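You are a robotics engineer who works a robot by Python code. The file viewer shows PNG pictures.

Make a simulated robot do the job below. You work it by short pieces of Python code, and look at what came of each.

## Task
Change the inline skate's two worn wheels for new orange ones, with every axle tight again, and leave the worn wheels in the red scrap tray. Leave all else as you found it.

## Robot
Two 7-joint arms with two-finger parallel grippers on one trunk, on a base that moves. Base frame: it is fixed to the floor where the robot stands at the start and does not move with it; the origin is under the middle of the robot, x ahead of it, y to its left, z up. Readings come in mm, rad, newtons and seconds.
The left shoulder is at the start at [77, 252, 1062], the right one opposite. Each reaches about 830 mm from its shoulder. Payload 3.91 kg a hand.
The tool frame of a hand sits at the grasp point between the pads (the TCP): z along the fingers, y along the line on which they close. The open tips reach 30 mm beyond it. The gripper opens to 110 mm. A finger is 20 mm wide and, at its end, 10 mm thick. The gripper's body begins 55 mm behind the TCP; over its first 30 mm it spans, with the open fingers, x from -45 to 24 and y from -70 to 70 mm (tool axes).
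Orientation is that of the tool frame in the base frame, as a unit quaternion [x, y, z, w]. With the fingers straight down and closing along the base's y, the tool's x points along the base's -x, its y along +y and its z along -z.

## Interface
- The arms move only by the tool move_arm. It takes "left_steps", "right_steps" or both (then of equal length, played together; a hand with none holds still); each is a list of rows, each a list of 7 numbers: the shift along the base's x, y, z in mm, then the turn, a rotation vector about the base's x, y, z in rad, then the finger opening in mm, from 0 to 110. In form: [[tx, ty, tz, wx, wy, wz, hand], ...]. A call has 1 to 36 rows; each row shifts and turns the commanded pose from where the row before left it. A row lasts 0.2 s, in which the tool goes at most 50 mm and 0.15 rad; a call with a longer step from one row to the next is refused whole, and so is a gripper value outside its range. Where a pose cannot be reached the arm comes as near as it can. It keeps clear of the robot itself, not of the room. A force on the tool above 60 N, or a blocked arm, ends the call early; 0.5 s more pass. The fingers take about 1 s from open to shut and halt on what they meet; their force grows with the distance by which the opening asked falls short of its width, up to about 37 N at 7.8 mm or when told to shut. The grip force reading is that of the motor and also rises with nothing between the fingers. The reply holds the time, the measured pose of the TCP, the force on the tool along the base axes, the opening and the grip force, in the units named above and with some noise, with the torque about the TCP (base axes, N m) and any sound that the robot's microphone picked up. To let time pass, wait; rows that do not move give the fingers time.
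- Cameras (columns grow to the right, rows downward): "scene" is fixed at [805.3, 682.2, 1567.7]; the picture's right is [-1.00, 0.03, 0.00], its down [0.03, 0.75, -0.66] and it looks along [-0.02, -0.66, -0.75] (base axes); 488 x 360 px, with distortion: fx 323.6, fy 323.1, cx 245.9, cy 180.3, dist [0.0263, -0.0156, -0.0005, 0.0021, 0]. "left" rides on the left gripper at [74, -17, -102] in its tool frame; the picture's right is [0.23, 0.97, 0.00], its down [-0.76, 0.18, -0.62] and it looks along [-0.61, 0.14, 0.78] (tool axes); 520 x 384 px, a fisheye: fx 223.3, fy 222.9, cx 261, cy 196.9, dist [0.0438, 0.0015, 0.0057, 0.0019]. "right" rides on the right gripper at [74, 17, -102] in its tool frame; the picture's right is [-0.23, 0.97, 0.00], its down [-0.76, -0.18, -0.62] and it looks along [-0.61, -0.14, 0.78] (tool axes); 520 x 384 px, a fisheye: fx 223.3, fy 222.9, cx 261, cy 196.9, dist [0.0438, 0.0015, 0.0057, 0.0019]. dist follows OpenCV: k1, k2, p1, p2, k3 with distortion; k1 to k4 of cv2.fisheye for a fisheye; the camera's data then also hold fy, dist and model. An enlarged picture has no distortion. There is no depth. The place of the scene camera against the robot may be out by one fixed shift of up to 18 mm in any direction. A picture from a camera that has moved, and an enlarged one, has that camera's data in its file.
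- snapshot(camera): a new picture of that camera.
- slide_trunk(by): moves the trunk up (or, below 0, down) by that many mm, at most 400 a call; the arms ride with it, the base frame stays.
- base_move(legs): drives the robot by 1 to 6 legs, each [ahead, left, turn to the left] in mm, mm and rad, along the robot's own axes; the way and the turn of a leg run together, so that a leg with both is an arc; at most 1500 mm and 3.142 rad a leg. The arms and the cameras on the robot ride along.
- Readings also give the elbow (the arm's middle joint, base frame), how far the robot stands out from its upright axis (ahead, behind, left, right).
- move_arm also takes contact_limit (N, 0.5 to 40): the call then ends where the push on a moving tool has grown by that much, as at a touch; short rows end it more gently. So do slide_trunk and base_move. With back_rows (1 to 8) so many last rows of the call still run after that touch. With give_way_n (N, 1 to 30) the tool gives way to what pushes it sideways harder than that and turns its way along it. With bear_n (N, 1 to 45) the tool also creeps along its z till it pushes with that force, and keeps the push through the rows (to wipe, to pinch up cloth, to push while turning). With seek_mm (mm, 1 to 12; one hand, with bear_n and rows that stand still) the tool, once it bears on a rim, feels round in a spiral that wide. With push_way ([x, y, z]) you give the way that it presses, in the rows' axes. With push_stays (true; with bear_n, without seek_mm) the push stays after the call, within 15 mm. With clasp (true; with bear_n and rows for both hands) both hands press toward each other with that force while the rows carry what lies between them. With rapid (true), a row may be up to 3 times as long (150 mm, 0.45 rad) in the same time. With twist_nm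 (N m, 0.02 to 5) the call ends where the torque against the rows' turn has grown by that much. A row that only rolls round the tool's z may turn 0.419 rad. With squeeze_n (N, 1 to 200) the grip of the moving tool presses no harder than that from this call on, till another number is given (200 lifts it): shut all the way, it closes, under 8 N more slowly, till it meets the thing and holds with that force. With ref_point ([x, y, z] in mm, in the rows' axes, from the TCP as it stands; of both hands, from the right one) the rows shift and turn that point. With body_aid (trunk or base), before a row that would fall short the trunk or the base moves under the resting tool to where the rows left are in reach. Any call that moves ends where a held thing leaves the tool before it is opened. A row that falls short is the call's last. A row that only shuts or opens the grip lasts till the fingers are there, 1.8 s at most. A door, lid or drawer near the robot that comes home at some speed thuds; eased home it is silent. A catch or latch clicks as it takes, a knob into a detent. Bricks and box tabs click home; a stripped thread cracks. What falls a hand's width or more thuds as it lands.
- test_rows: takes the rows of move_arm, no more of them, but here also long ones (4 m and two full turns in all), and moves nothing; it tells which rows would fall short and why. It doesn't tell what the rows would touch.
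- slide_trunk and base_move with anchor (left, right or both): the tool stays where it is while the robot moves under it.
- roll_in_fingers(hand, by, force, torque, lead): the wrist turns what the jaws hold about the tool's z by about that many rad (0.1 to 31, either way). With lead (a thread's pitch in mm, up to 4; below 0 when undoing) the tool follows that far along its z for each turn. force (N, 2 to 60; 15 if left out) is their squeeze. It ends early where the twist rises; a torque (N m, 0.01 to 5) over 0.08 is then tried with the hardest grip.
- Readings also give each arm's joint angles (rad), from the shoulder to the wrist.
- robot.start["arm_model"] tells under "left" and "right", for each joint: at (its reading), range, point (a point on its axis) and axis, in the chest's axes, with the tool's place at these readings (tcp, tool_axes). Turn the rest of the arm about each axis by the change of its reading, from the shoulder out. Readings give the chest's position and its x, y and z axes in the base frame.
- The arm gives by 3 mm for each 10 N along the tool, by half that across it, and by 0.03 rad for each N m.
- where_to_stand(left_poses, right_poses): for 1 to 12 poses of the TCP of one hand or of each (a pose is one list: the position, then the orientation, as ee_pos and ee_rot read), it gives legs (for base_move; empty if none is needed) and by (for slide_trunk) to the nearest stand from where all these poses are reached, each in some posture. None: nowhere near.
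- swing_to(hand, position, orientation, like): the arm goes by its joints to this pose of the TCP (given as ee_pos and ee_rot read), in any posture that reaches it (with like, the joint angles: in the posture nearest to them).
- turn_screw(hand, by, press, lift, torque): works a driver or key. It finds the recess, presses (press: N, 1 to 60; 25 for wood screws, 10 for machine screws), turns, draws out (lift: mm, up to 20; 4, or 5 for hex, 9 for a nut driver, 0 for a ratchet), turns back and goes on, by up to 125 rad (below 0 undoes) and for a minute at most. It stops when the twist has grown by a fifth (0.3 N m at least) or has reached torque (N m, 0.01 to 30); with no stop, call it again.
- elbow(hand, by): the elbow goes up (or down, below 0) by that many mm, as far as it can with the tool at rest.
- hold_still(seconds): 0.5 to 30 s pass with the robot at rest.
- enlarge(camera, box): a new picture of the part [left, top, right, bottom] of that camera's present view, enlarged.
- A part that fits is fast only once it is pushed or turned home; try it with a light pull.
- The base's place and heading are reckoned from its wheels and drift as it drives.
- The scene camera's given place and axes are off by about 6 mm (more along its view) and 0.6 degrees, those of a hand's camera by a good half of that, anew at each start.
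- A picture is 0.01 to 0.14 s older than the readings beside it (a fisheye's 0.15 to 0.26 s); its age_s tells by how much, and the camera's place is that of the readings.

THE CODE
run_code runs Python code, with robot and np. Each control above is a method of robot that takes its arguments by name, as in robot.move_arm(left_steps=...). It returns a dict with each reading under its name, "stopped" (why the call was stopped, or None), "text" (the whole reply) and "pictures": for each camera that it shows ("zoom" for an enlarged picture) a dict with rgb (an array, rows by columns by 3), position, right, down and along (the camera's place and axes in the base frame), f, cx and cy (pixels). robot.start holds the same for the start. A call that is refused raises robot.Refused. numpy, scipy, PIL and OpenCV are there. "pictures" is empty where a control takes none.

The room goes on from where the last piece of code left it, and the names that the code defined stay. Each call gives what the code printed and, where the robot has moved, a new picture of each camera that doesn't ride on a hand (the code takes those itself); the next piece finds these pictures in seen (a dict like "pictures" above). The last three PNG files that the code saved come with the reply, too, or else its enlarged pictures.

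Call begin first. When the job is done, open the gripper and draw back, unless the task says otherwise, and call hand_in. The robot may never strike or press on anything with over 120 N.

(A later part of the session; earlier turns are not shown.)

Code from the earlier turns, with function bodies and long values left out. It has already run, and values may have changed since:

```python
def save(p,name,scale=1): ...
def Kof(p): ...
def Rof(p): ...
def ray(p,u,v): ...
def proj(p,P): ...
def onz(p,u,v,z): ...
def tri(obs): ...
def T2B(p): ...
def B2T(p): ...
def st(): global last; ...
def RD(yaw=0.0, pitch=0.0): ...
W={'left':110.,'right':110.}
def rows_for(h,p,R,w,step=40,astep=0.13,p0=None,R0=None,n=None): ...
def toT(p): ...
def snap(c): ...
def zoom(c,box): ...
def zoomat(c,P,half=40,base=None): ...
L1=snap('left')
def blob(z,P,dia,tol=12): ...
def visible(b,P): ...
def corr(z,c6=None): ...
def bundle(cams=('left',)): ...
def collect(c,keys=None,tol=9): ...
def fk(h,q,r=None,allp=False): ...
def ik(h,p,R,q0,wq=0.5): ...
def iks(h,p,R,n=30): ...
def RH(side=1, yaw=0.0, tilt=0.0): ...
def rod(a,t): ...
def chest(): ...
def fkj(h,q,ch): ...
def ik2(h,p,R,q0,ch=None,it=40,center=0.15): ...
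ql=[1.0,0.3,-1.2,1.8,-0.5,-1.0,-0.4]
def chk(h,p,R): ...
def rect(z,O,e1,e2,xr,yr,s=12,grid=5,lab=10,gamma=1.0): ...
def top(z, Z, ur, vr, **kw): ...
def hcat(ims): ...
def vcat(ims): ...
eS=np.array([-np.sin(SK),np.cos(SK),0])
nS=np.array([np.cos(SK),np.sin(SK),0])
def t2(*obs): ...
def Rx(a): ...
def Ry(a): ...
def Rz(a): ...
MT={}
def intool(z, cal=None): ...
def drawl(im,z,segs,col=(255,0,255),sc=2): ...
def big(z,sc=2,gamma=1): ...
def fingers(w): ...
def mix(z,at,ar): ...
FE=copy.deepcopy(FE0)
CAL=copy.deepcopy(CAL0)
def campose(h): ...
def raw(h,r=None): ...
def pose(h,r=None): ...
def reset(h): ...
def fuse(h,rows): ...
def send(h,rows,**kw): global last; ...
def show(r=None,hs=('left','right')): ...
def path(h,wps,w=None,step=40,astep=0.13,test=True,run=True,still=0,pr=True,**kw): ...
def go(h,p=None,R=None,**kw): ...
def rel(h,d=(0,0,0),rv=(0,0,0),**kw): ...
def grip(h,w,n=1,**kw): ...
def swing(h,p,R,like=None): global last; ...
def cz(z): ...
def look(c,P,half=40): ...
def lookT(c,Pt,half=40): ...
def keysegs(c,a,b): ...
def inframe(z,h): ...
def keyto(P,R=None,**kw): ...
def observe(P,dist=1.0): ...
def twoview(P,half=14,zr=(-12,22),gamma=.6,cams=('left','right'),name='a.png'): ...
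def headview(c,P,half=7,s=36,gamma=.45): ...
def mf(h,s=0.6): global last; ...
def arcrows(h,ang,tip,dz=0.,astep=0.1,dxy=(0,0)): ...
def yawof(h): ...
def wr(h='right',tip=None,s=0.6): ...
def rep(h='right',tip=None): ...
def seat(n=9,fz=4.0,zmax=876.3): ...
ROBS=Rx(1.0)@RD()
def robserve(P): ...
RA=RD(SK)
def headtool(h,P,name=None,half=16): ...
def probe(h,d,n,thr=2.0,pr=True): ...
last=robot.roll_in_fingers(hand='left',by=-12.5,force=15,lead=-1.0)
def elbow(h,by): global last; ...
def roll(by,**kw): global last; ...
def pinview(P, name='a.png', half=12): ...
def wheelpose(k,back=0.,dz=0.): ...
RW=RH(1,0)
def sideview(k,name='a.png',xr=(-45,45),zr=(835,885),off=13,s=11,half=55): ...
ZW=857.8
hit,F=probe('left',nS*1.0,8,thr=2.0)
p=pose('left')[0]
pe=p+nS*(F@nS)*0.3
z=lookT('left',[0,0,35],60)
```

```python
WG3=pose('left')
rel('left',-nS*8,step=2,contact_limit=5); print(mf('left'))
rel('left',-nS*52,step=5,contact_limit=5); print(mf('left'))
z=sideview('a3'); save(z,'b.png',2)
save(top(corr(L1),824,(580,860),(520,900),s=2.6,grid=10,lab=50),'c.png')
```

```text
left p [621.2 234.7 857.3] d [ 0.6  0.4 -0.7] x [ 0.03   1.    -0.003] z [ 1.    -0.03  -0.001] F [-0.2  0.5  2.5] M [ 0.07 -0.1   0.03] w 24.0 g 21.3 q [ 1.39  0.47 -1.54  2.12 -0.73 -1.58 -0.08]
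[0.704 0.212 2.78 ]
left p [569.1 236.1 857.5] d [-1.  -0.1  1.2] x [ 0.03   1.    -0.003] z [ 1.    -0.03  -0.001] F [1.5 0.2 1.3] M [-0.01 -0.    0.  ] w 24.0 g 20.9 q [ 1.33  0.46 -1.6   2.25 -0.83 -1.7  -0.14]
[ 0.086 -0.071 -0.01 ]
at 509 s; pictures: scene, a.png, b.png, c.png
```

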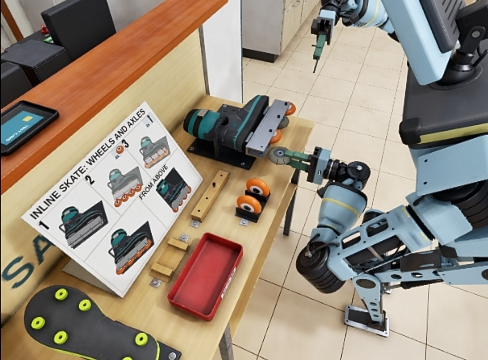

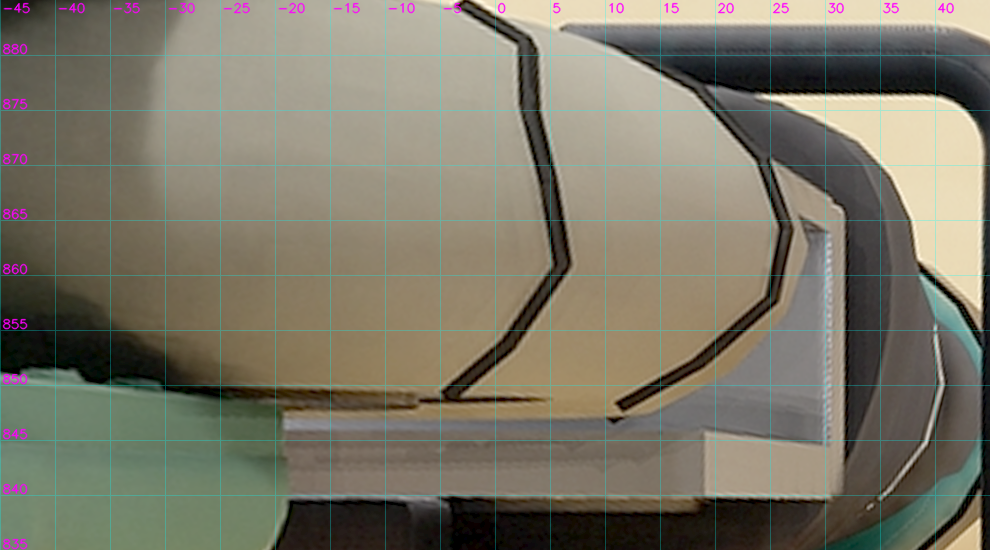

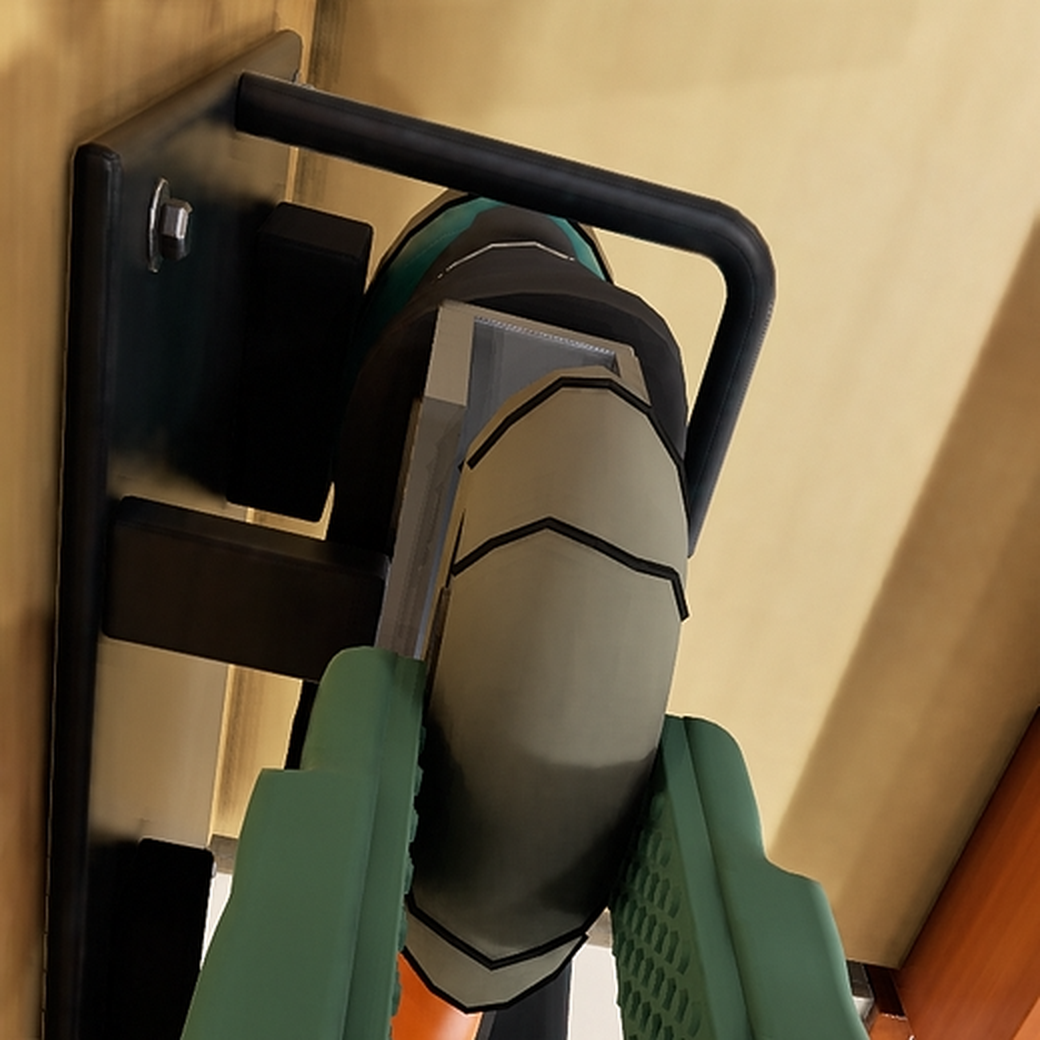

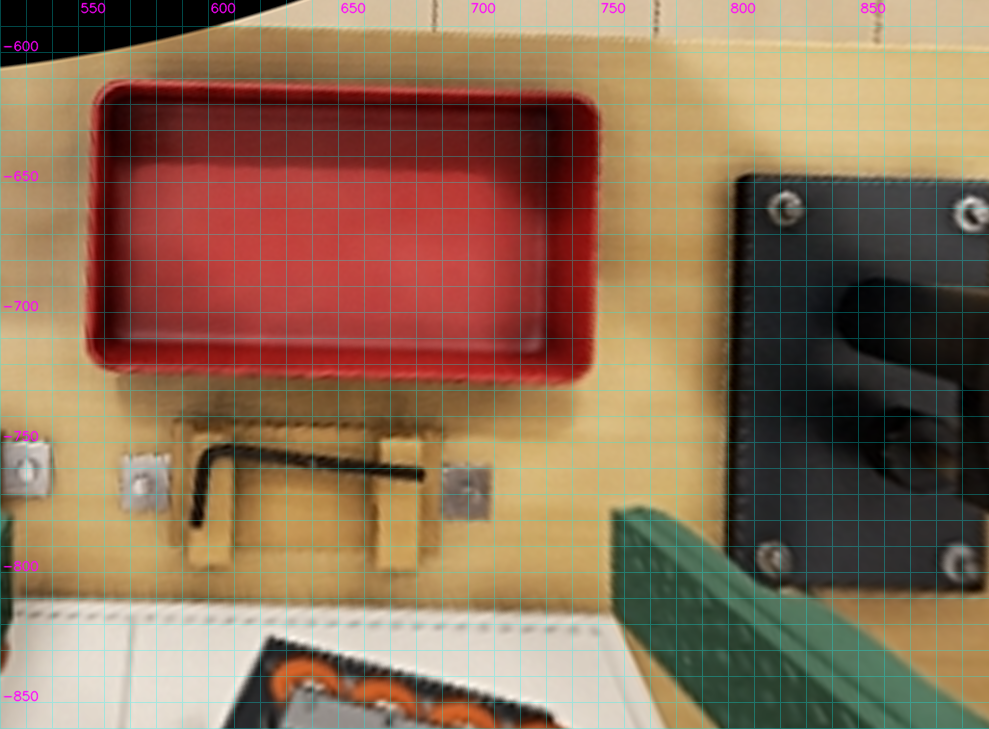

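```python
RTR=RH(1,0,0.9)
path('left',[([560,236,890],RH(1,0,0.15)),([575,250,950],RH(1,0,0.6)),([630,400,970],RTR),([656,690,940],RTR)],step=30); print(B2T(last['left_elbow']))
go('left',[656,692,880],RTR,step=15); st()
save(snap('left'),'a.png',2)
```

```text
left p [656.  690.  940.1] d [-0.2 -0.2  0.7] x [0.027 1.    0.   ] z [ 0.621 -0.017 -0.783] F [-0.3 -0.  -0.7] M [-0.02  0.05 -0.04] w 24.0 g 20.9 q [ 1.66  1.52 -1.    1.83  1.37 -1.02 -1.25]
[ 235.196  755.892 1058.2  ]
left p [656.1 692.2 879.7] d [ 0.3  0.9 -1.5] x [0.027 1.    0.001] z [ 0.621 -0.016 -0.783] F [ 0.1 -0.8  0.1] M [ 0.02 -0.    0.  ] w 24.0 g 21.1 q [ 1.54  1.51 -1.06  1.82  1.3  -0.86 -1.22]
at 516 s; pictures: scene, a.png
```

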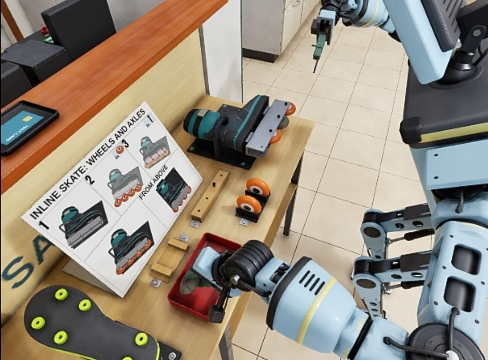

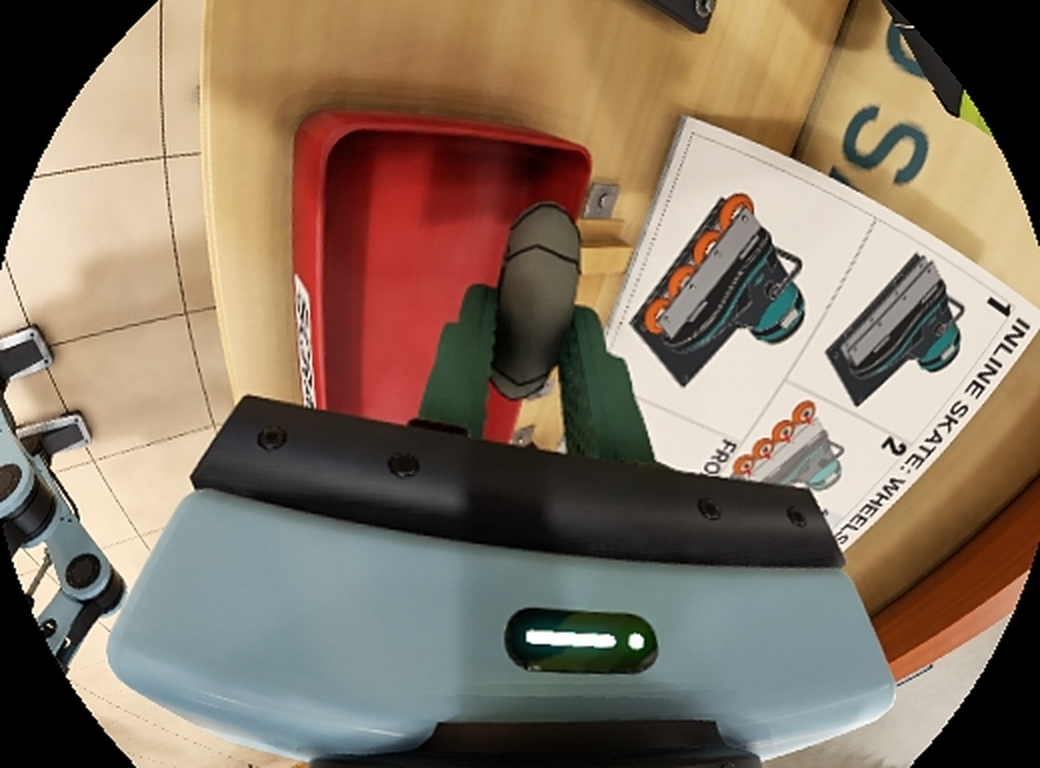

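```python
def traydrop():
    ok=rel('left',[0,0,-40],step=3,contact_limit=2.5); F=mf('left'); print(F, pose('left')[0])
    if ok: print('no touch'); return
    z=lookT('left',[0,0,45],70); save(z,'a.png',2)
    if F[2]>3: rel('left',[0,0,(F[2]-1.5)*0.3],pr=False)
    send('left',[[0,0,0,0,0,0,w] for w in (28,28,32,32,36,36,40,40)]); W['left']=40.; show(hs=('left',))
    rel('left',-RTR[:,2]*35,step=3); rel('left',[0,0,60],step=15); st(); save(snap('left'),'b.png',2)
traydrop()
```

```text
left p [656.3 692.4 850.6] d [0. 0. 0.] x [0.026 1.    0.007] z [ 0.625 -0.011 -0.78 ] F [ 0.  -0.1  1.1] M [ 0.03 -0.01  0.  ] w 24.0 g 21.3 q [ 1.49  1.5  -1.09  1.81  1.25 -0.78 -1.19]
  t 519.4 stopped stopped in row 13 (left hand): the force on the tool changed by as much as was asked; the commanded pose now lies on the row's line, as far along as the tool got ["stopped in row 13 (left hand): the force on the tool changed by as much as was asked; the commanded pose now lies on the row's line, as far along as the tool got"]
[-0.304 -0.178  0.93 ] [656.342 692.404 850.6  ]
left p [656.3 692.4 850.6] d [-0.1 -0.  -0.5] x [0.026 1.    0.007] z [ 0.625 -0.011 -0.78 ] F [ 0.6  0.4 -0.3] M [-0.03  0.03  0.02] w 39.7 g 0.2 q [ 1.49  1.5  -1.09  1.81  1.25 -0.78 -1.19]
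left p [634.8 693.1 877.5] d [ 0.2  0.1 -0.6] x [0.027 1.    0.006] z [ 0.624 -0.012 -0.782] F [ 0.4 -0.6  0.6] M [0.01 0.01 0.01] w 39.7 g 0.1 q [ 1.5   1.59 -1.06  1.89  1.3  -0.81 -1.19]
left p [635.1 693.6 937.2] d [ 0.5  1.  -0.4] x [0.027 1.    0.005] z [ 0.623 -0.013 -0.782] F [0.6 0.4 0.4] M [0.02 0.04 0.  ] w 39.7 g 0.1 q [ 1.57  1.59 -0.96  1.89  1.39 -0.98 -1.24]
at 527 s; pictures: scene, a.png, b.png
```

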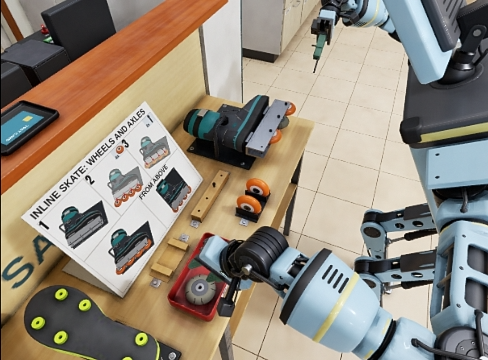

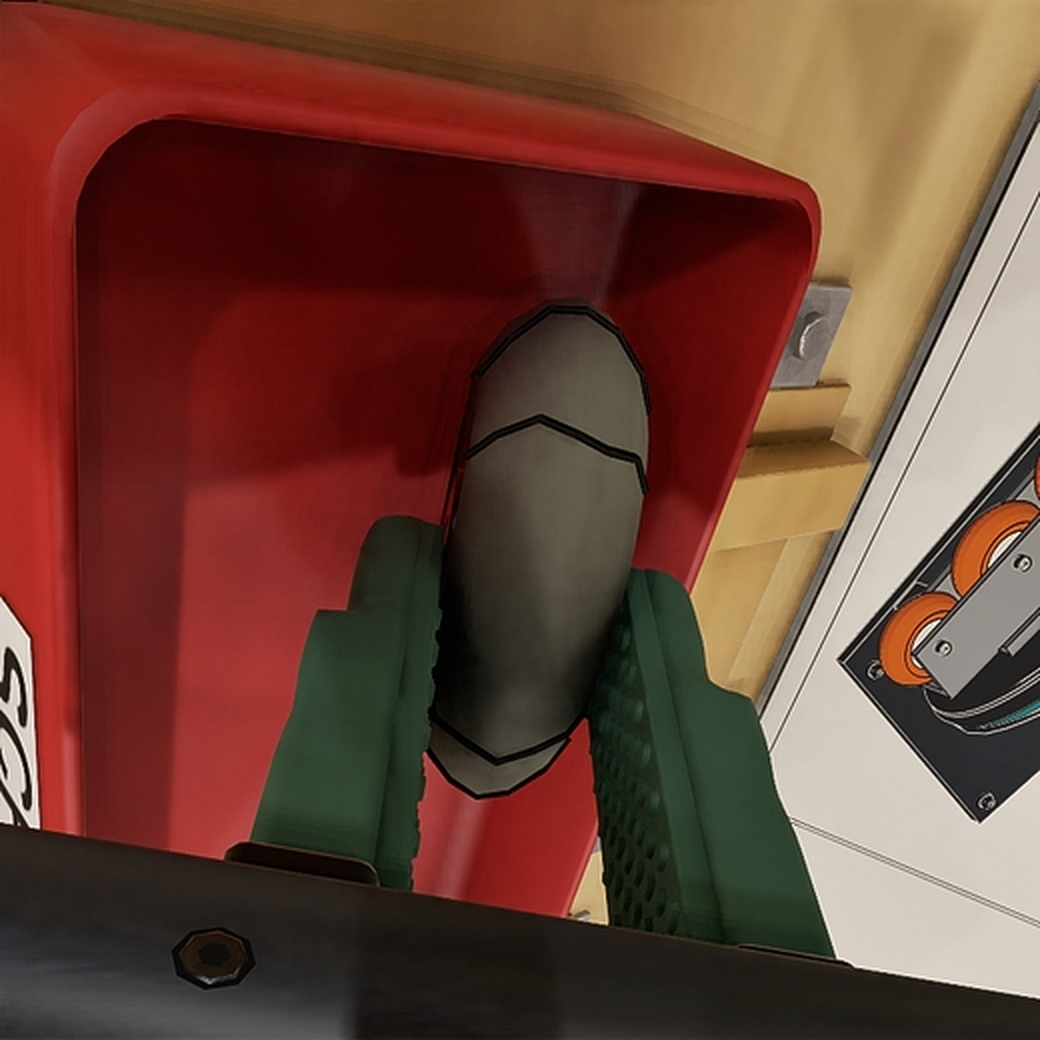

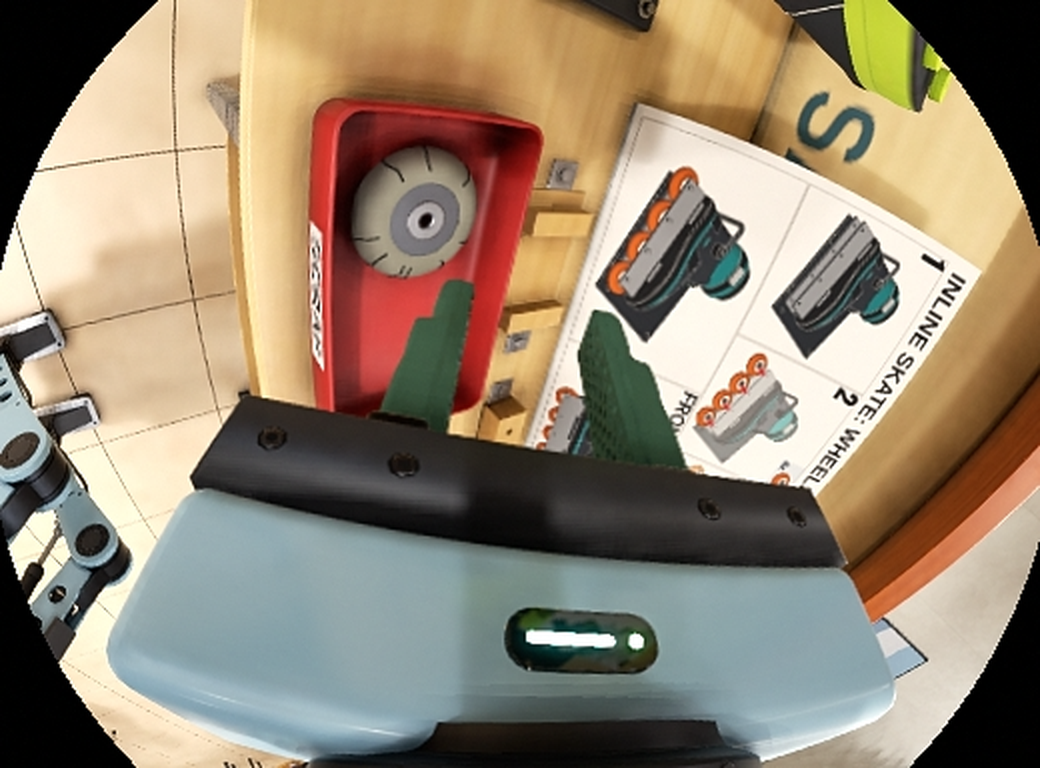

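```python
path('left',[([660,600,960],RD(-0.8)),([690,530,930],RA)],w=46); st()
z=look('left',[644,437,824],50); save(z,'b.png',2)
NB=np.array([644.2,425.7,824.]); NA=np.array([642.2,355.7,824.])
i1=rect(z,[0,0,0]+eS*(NB@eS+12),nS,[0,0,1],(NB@nS-25,NB@nS+25),(800,850),s=14,gamma=.6,lab=5)
go('left',[690,500,920],RD(-0.6),pr=False); st(); z=look('left',[644,437,824],50)
i2=rect(z,[0,0,0]+eS*(NB@eS+12),nS,[0,0,1],(NB@nS-25,NB@nS+25),(800,850),s=14,gamma=.6,lab=5)
save(hcat([i1,i2]),'a.png'); print(NB@nS,NB@eS,NA@nS,NA@eS)
```

```text
left p [689.9 529.7 930. ] d [-0.3 -0.9  0.1] x [-1.     0.026  0.   ] z [-0.    -0.002 -1.   ] F [ 0.3 -0.3  0.4] M [-0.01  0.03  0.01] w 45.9 g 0.1 q [ 1.97  0.88 -1.17  1.49  1.45 -1.83  0.55]
632.4726998223638 442.936128555134 632.3631991514482 372.9076485658963
at 533 s; pictures: scene, b.png, a.png
```

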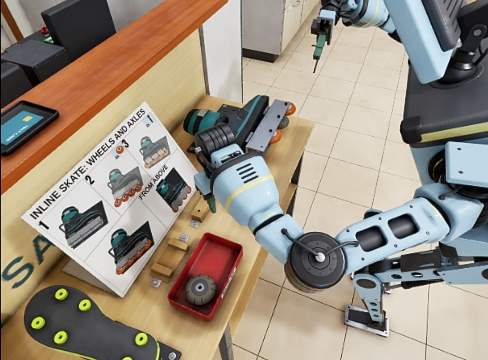

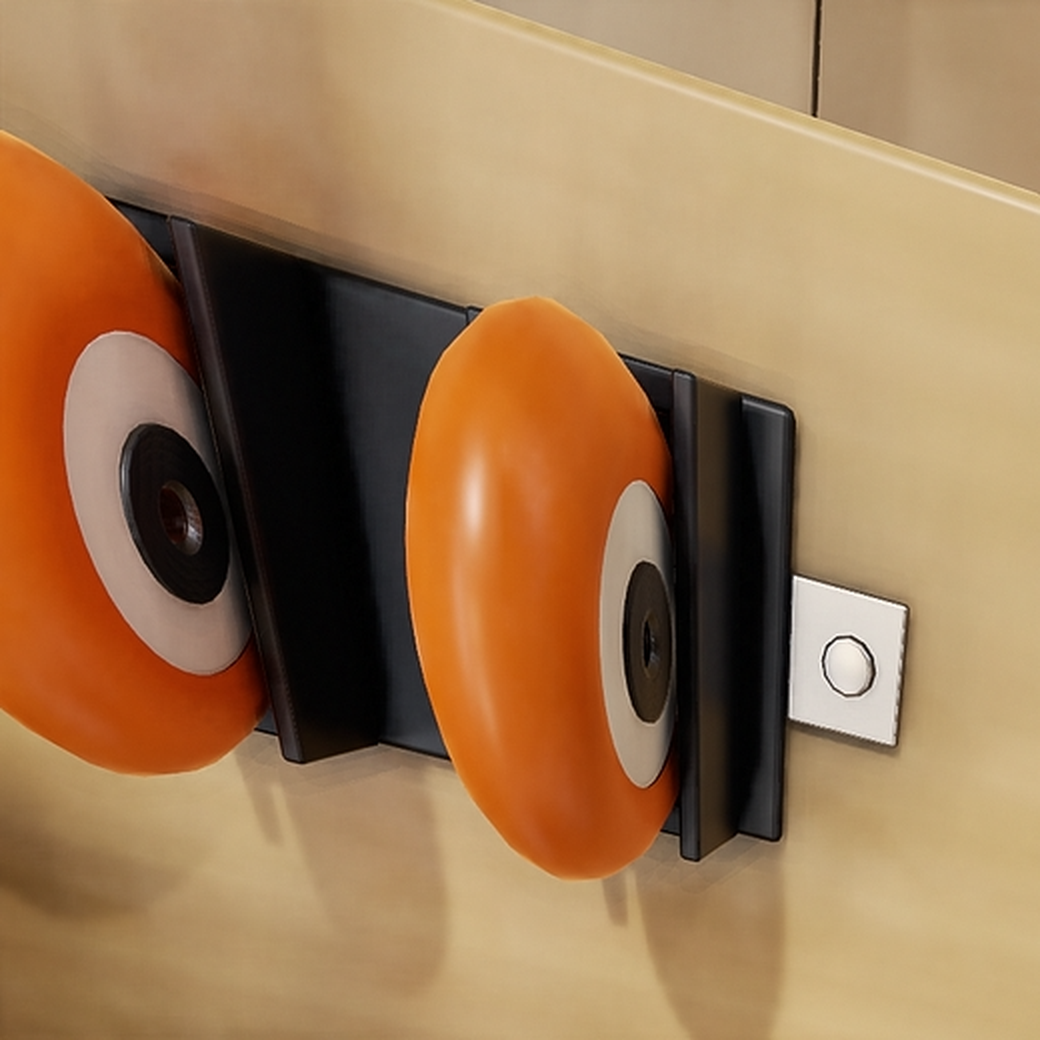

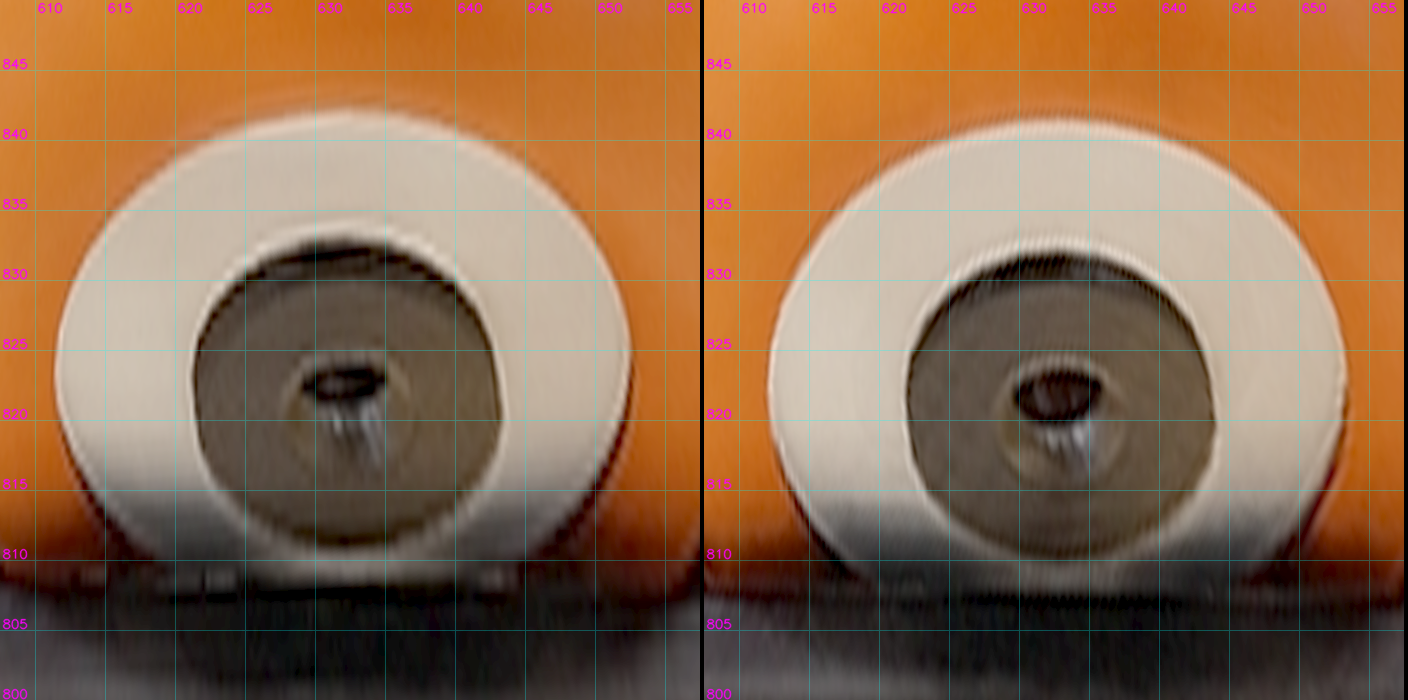

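```python
NB[2]=822; NA[2]=822
def pickwheel(N):
    path('left',[(N+[0,0,100],RA)],w=44,pr=False); go('left',N+[0,0,70],RA,step=10,pr=False); st()
    z=intool(zoomat('left',N+[0,0,15],70,cz(snap('left')))); p,R=pose('left'); Pt=R.T@(N-p)
    im=big(z); th=np.linspace(0,2*np.pi,37)
    for y,r_ in ((0,38),(-12,20.5),(12,20.5)):
        c=np.c_[r_*np.cos(th),np.full(37,y),r_*np.sin(th)]+Pt; drawl(im,z,list(zip(c[:-1],c[1:])),(0,255,255))
    save(im,'a.png')
pickwheel(NB)
```

```text
at 536 s; pictures: scene, a.png
```

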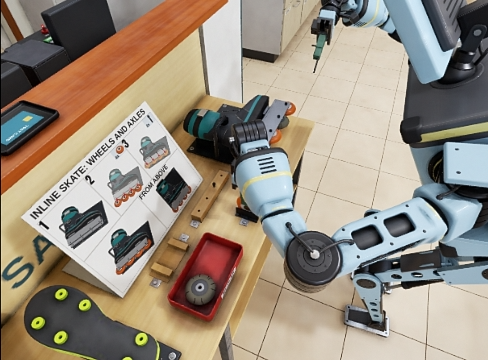

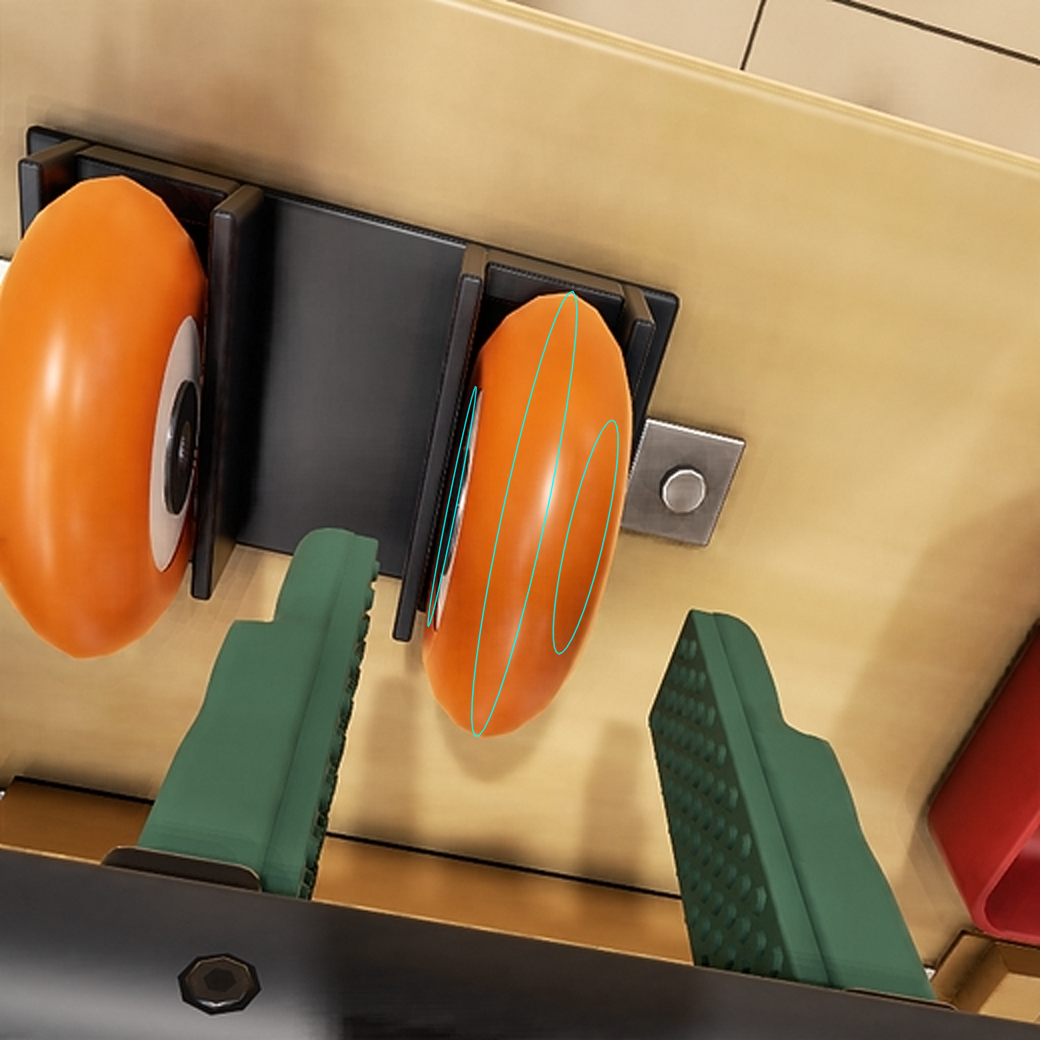

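```python
def wheelin(C=(0,0,46),name='a.png'):
    z=intool(zoom('left',[180,40,340,230])); im=big(z); th=np.linspace(0,2*np.pi,37)
    for y,r_ in ((0,38),(-12,20.5),(12,20.5)):
        c=np.c_[r_*np.cos(th),np.full(37,y),r_*np.sin(th)]+np.array(C); drawl(im,z,list(zip(c[:-1],c[1:])),(0,255,255))
    save(im,name)
go('left',NB+[0,0.5,46],RA,step=4,contact_limit=4); grip('left',0,n=2,squeeze_n=30); print(mf('left'))
rel('left',[0,0,40],step=4,contact_limit=5); rel('left',[0,0,50],step=15); st(); wheelin()
```

```text
left p [644.2 426.3 867.9] d [ 0.2  0.4 -0.3] x [-1.     0.027 -0.   ] z [ 0. -0. -1.] F [0.1 0.  0.1] M [-0.   -0.02  0.02] w 43.8 g 0.0 q [ 1.91  0.82 -1.28  1.78  1.44 -1.72  0.89]
left p [644.2 426.3 867.9] d [ 0.3 -0.  -0.3] x [-1.     0.027 -0.   ] z [ 0. -0. -1.] F [-0.2 -0.4 -0.5] M [-0.05  0.01  0.  ] w 23.7 g 27.7 q [ 1.91  0.82 -1.28  1.78  1.44 -1.72  0.89]
[-0.336 -0.279  0.11 ]
left p [644.2 426.3 908.1] d [-0.4  0.1  0.7] x [-1.     0.027 -0.   ] z [ 0.    -0.001 -1.   ] F [ 0.7 -0.  -1.1] M [ 0.02  0.05 -0.04] w 23.7 g 28.1 q [ 1.96  0.81 -1.24  1.77  1.5  -1.79  0.9 ]
left p [644.2 426.3 958. ] d [ 0.2  0.4 -0.3] x [-1.     0.027 -0.   ] z [ 0.    -0.001 -1.   ] F [ 0.4 -0.7 -0.7] M [ 0.01 -0.02  0.  ] w 23.7 g 27.7 q [ 2.11  0.81 -1.29  1.74  1.6  -1.83  0.9 ]
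at 543 s; pictures: scene, a.png
```

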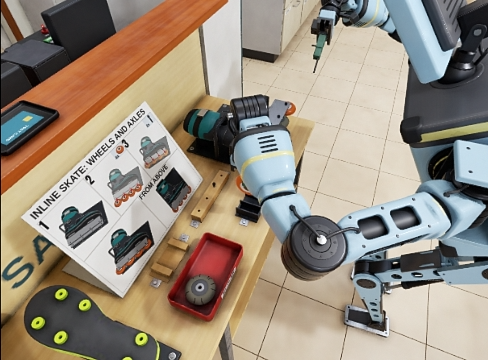

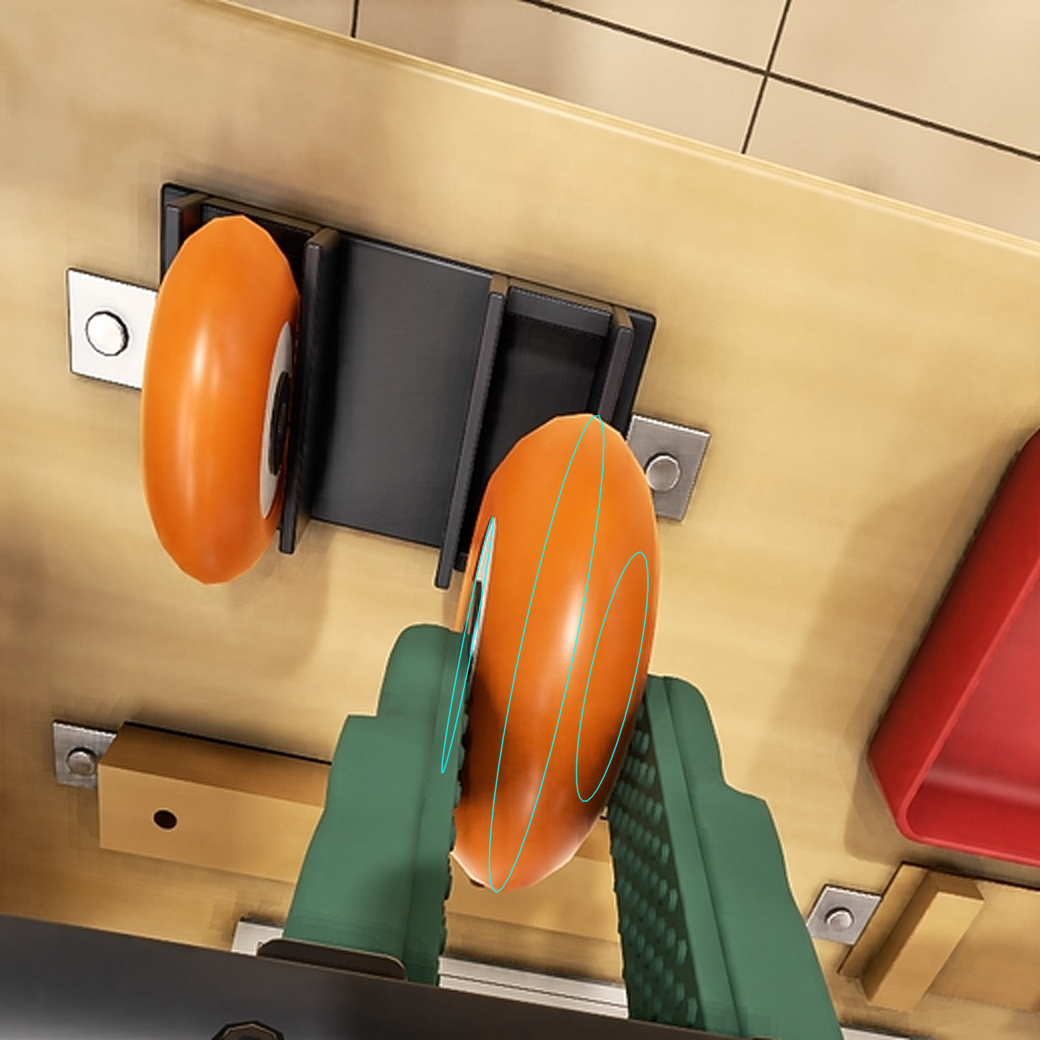

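```python
path('left',[([640,400,985],RD(-0.9,0.0)),([630,380,970],RTR),([575,250,950],RH(1,0,0.6))],step=30); print(B2T(last['left_elbow']))
elbow('left',-150)
path('left',[([560,236,890],RH(1,0,0.15)),(wheelpose('a3',62),RW)],step=15); print(B2T(last['left_elbow'])); st(); wheelin()
```

```text
left p [575.  250.1 949.8] d [-0.1  0.7 -1.1] x [ 0.027  1.    -0.001] z [ 0.825 -0.023 -0.565] F [-0.7 -0.7 -1.5] M [-0.02  0.04 -0.03] w 23.7 g 28.0 q [ 2.18  0.47 -1.62  2.42  0.65 -1.82  0.25]
[ 500.142  551.135 1072.   ]
left p [575.  250.1 949.8] d [ 1.4 -1.2 -2.9] x [ 0.027  1.    -0.001] z [ 0.825 -0.023 -0.565] F [-0.5  0.7 -1.4] M [-0.02  0.    0.  ] w 23.7 g 28.4 q [ 1.79  0.43 -1.3   2.42  0.4  -2.   -0.09]
  t 548.9 stopped None ['left hand out of reach, approached as far as the arm can: row 1']
elbow [490. 540. 965.]
left p [566.2 236.2 857.9] d [-0.2 -0.6  0.6] x [0.027 1.    0.001] z [ 1.    -0.027  0.   ] F [-0.2 -0.4 -1.7] M [ 0.02  0.04 -0.03] w 23.7 g 27.4 q [ 1.59  0.42 -1.86  2.25 -0.69 -1.89  0.05]
[457.924 535.594 891.3  ]
at 551 s; pictures: scene, a.png
```

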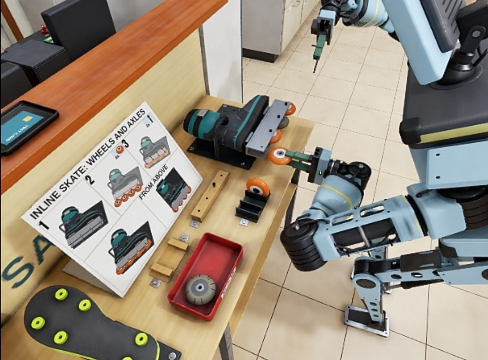

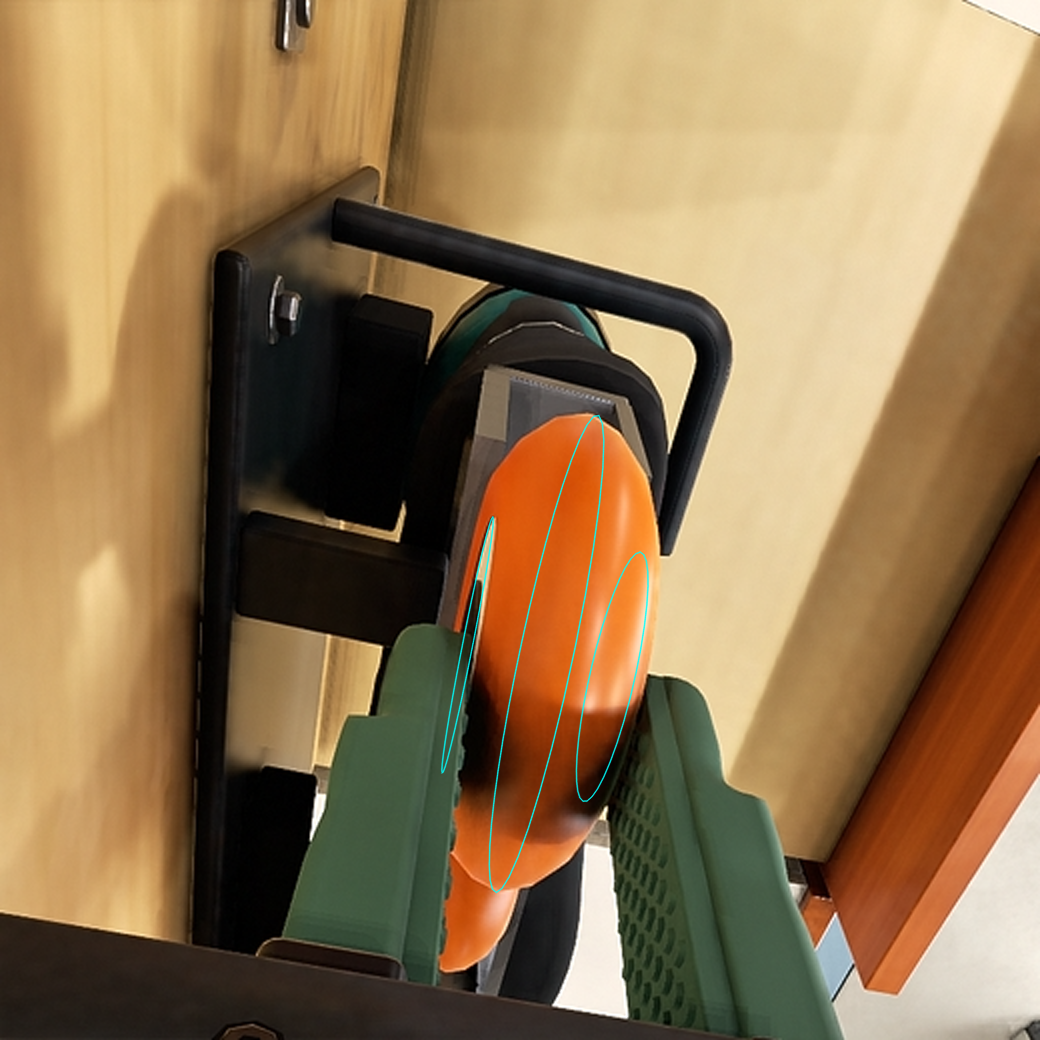

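```python
elbow('left',-60)
def camoff(h): t,Rm=MT[h]; return t+Rm@CAL[h][:3]
def overhole(k,zc=1095):
    R=RD(-np.pi/2); p=np.r_[FE[k][:2],zc]-R@camoff('right'); path('right',[(p+[0,-40,40],R),(p,R)])
overhole('a3')
go('left',wheelpose('a3',54),RW,step=4); st()
def holeview(k,name='a.png',wide=True):
    P=np.r_[FE[k][:2],874.2]; z=look('right',P,24); i1=top(z,874.2,(P[0]-9,P[0]+9),(P[1]-9,P[1]+9),s=36,gamma=.6,grid=1,lab=2)
    if wide:
        z2=look('right',P-[25,0,0],60); i2=top(z2,869.8,(P[0]-75,P[0]+15),(P[1]-50,P[1]+40),s=7.2,gamma=.7); save(hcat([i1,i2]),name)
    else: save(i1,name)
    return z
z=holeview('a3'); print(z['position'])
z=sideview('a3','b.png')
```

```text
left p [566.2 236.2 857.9] d [-0.4 -0.6  0.8] x [0.027 1.    0.001] z [ 1.    -0.027  0.   ] F [ 0.4  0.3 -0.4] M [0.02 0.03 0.  ] w 23.7 g 27.6 q [ 1.28  0.46 -1.57  2.25 -0.85 -1.68 -0.17]
elbow [400. 548. 828.]
right p [656.2 155.3 990.7] d [-2.8 -0.5 -0.1] x [-0.001  1.     0.   ] z [-0.  0. -1.] F [-0.1  0.3  0. ] M [-0.    0.01 -0.01] w 4.3 g 36.9 q [ 2.35  0.22 -1.52  1.41 -1.38  1.7  -0.36]
left p [574.1 236.  858. ] d [-0.6 -0.5  1. ] x [0.027 1.    0.001] z [ 1.    -0.027 -0.   ] F [-1.3 -0.  -1.4] M [0.04 0.03 0.03] w 23.7 g 28.0 q [ 1.28  0.46 -1.55  2.24 -0.84 -1.66 -0.17]
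[ 672.099  232.853 1095.035]
at 558 s; pictures: scene, a.png, b.png
```

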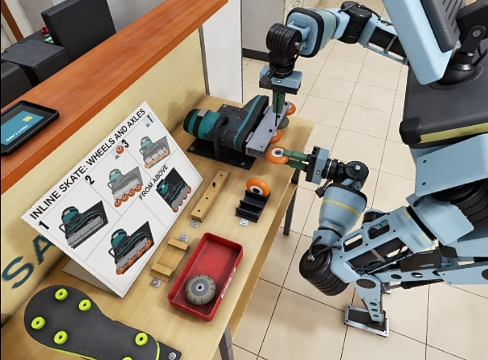

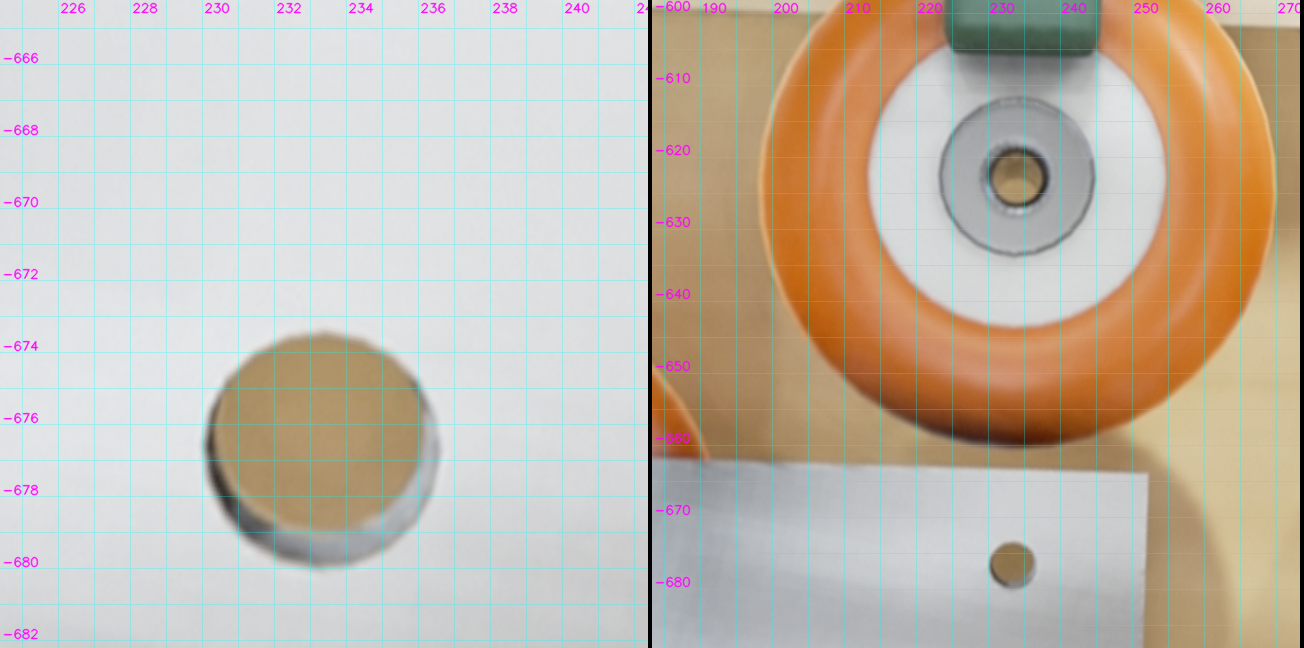

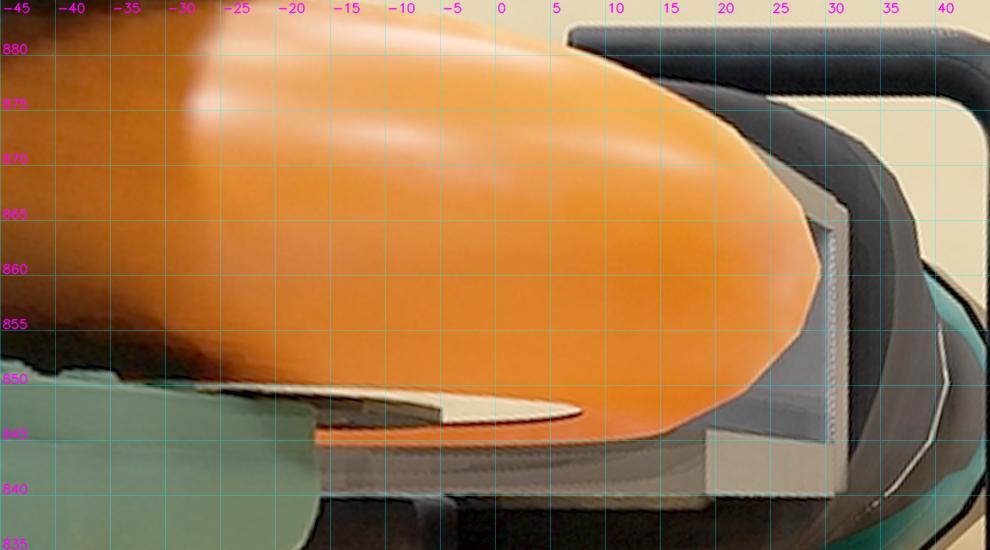

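```python
def slidein(D,dv=0.,stepl=3.):
    n=int(np.ceil(D/stepl)); 
    for i in range(n):
        rel('left',nS*D/n+eS*dv/n,pr=False); F=mf('left',0.5); M=B2T(last['left_moment']); print(pose('left')[0].round(1),F.round(1),M.round(2))
        if F@nS<-5: print('blocked'); return False
        if abs(F[2]+0.8)>1.5: rel('left',[0,0,np.clip((F[2]+0.8)*0.12,-.4,.4)],pr=False)
    return True
print(mf('left'))
rel('left',[0,0.7,0.1],pr=False)
slidein(52.)
z=holeview('a3')
```

```text
[-0.052  0.119 -1.22 ]
[577.1 236.5 857.8] [-0.3 -0.1 -0.7] [ 0.01  0.07 -0.01]
[580.1 236.5 857.8] [-0.1  0.3 -0.9] [-0.    0.03  0.01]
[582.9 236.4 857.5] [ 0.  -0.3 -1.4] [0.03 0.07 0.  ]
[585.7 236.2 857.5] [ 0.1  0.2 -1.1] [0.06 0.04 0.  ]
[588.5 236.  857.6] [-1.7 -0.4  1.2] [-0.01 -0.15 -0.01]
[591.2 236.  857.9] [0.2 0.1 1.7] [-0.01 -0.16  0.  ]
[594.2 235.7 858.3] [-0.3  0.   0.7] [-0.01 -0.07 -0.02]
[597.2 235.6 858.4] [0.1 0.4 0.4] [ 0.03 -0.03  0.02]
[600.  235.6 858.4] [ 0.1 -0.1  0.1] [-0.04  0.    0.  ]
[602.7 235.6 858.6] [ 0.1 -0.2  0.1] [-0.01  0.03 -0.01]
[605.6 235.3 858.8] [-0.5 -0.7 -0.3] [-0.02 -0.03 -0.01]
[608.5 235.3 858.7] [ 0.1  0.3 -0.4] [-0.03 -0.01  0.  ]
[611.2 235.1 858.8] [-0.1  0.2 -0.3] [ 0.01 -0.01 -0.04]
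[614.  235.1 858.7] [-0.4  0.2  0.3] [-0.01 -0.03 -0.02]
[616.8 234.9 858.6] [-0.4  0.1 -0.1] [-0.01 -0.03 -0.02]
[619.7 234.9 858.7] [ 0.1 -0.5 -0.3] [-0.01  0.02  0.01]
[622.6 235.1 858.8] [-0.4  0.5 -0.6] [-0.01 -0.02  0.05]
[625.5 235.2 858.7] [-0.8 -0.5 -0.7] [-0.04 -0.03  0.02]
at 578 s; pictures: scene, a.png
```

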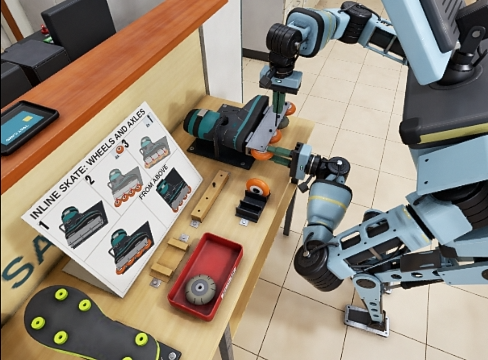

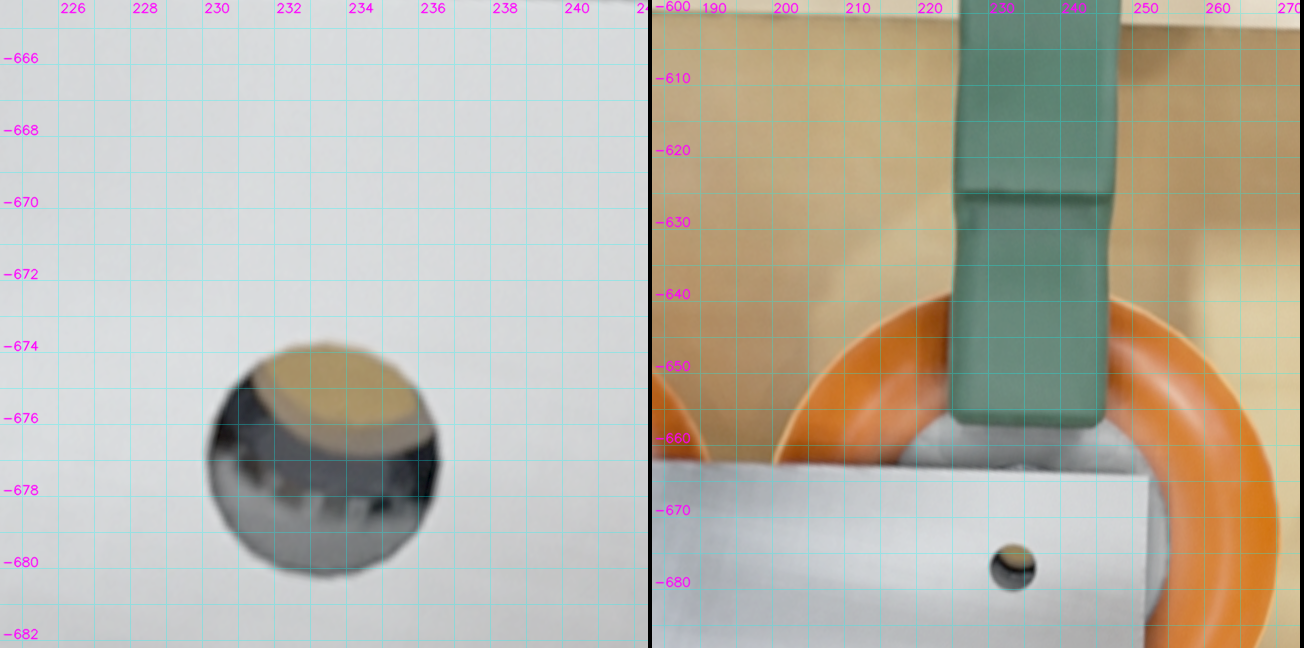

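```python
rel('left',[3.1,-1.0,0],step=1.5,pr=False); print(mf('left'),pose('left')[0]); z=holeview('a3')
```

```text
[-0.472  0.874 -0.49 ] [628.474 234.407 858.603]
at 580 s; pictures: scene, a.png
```

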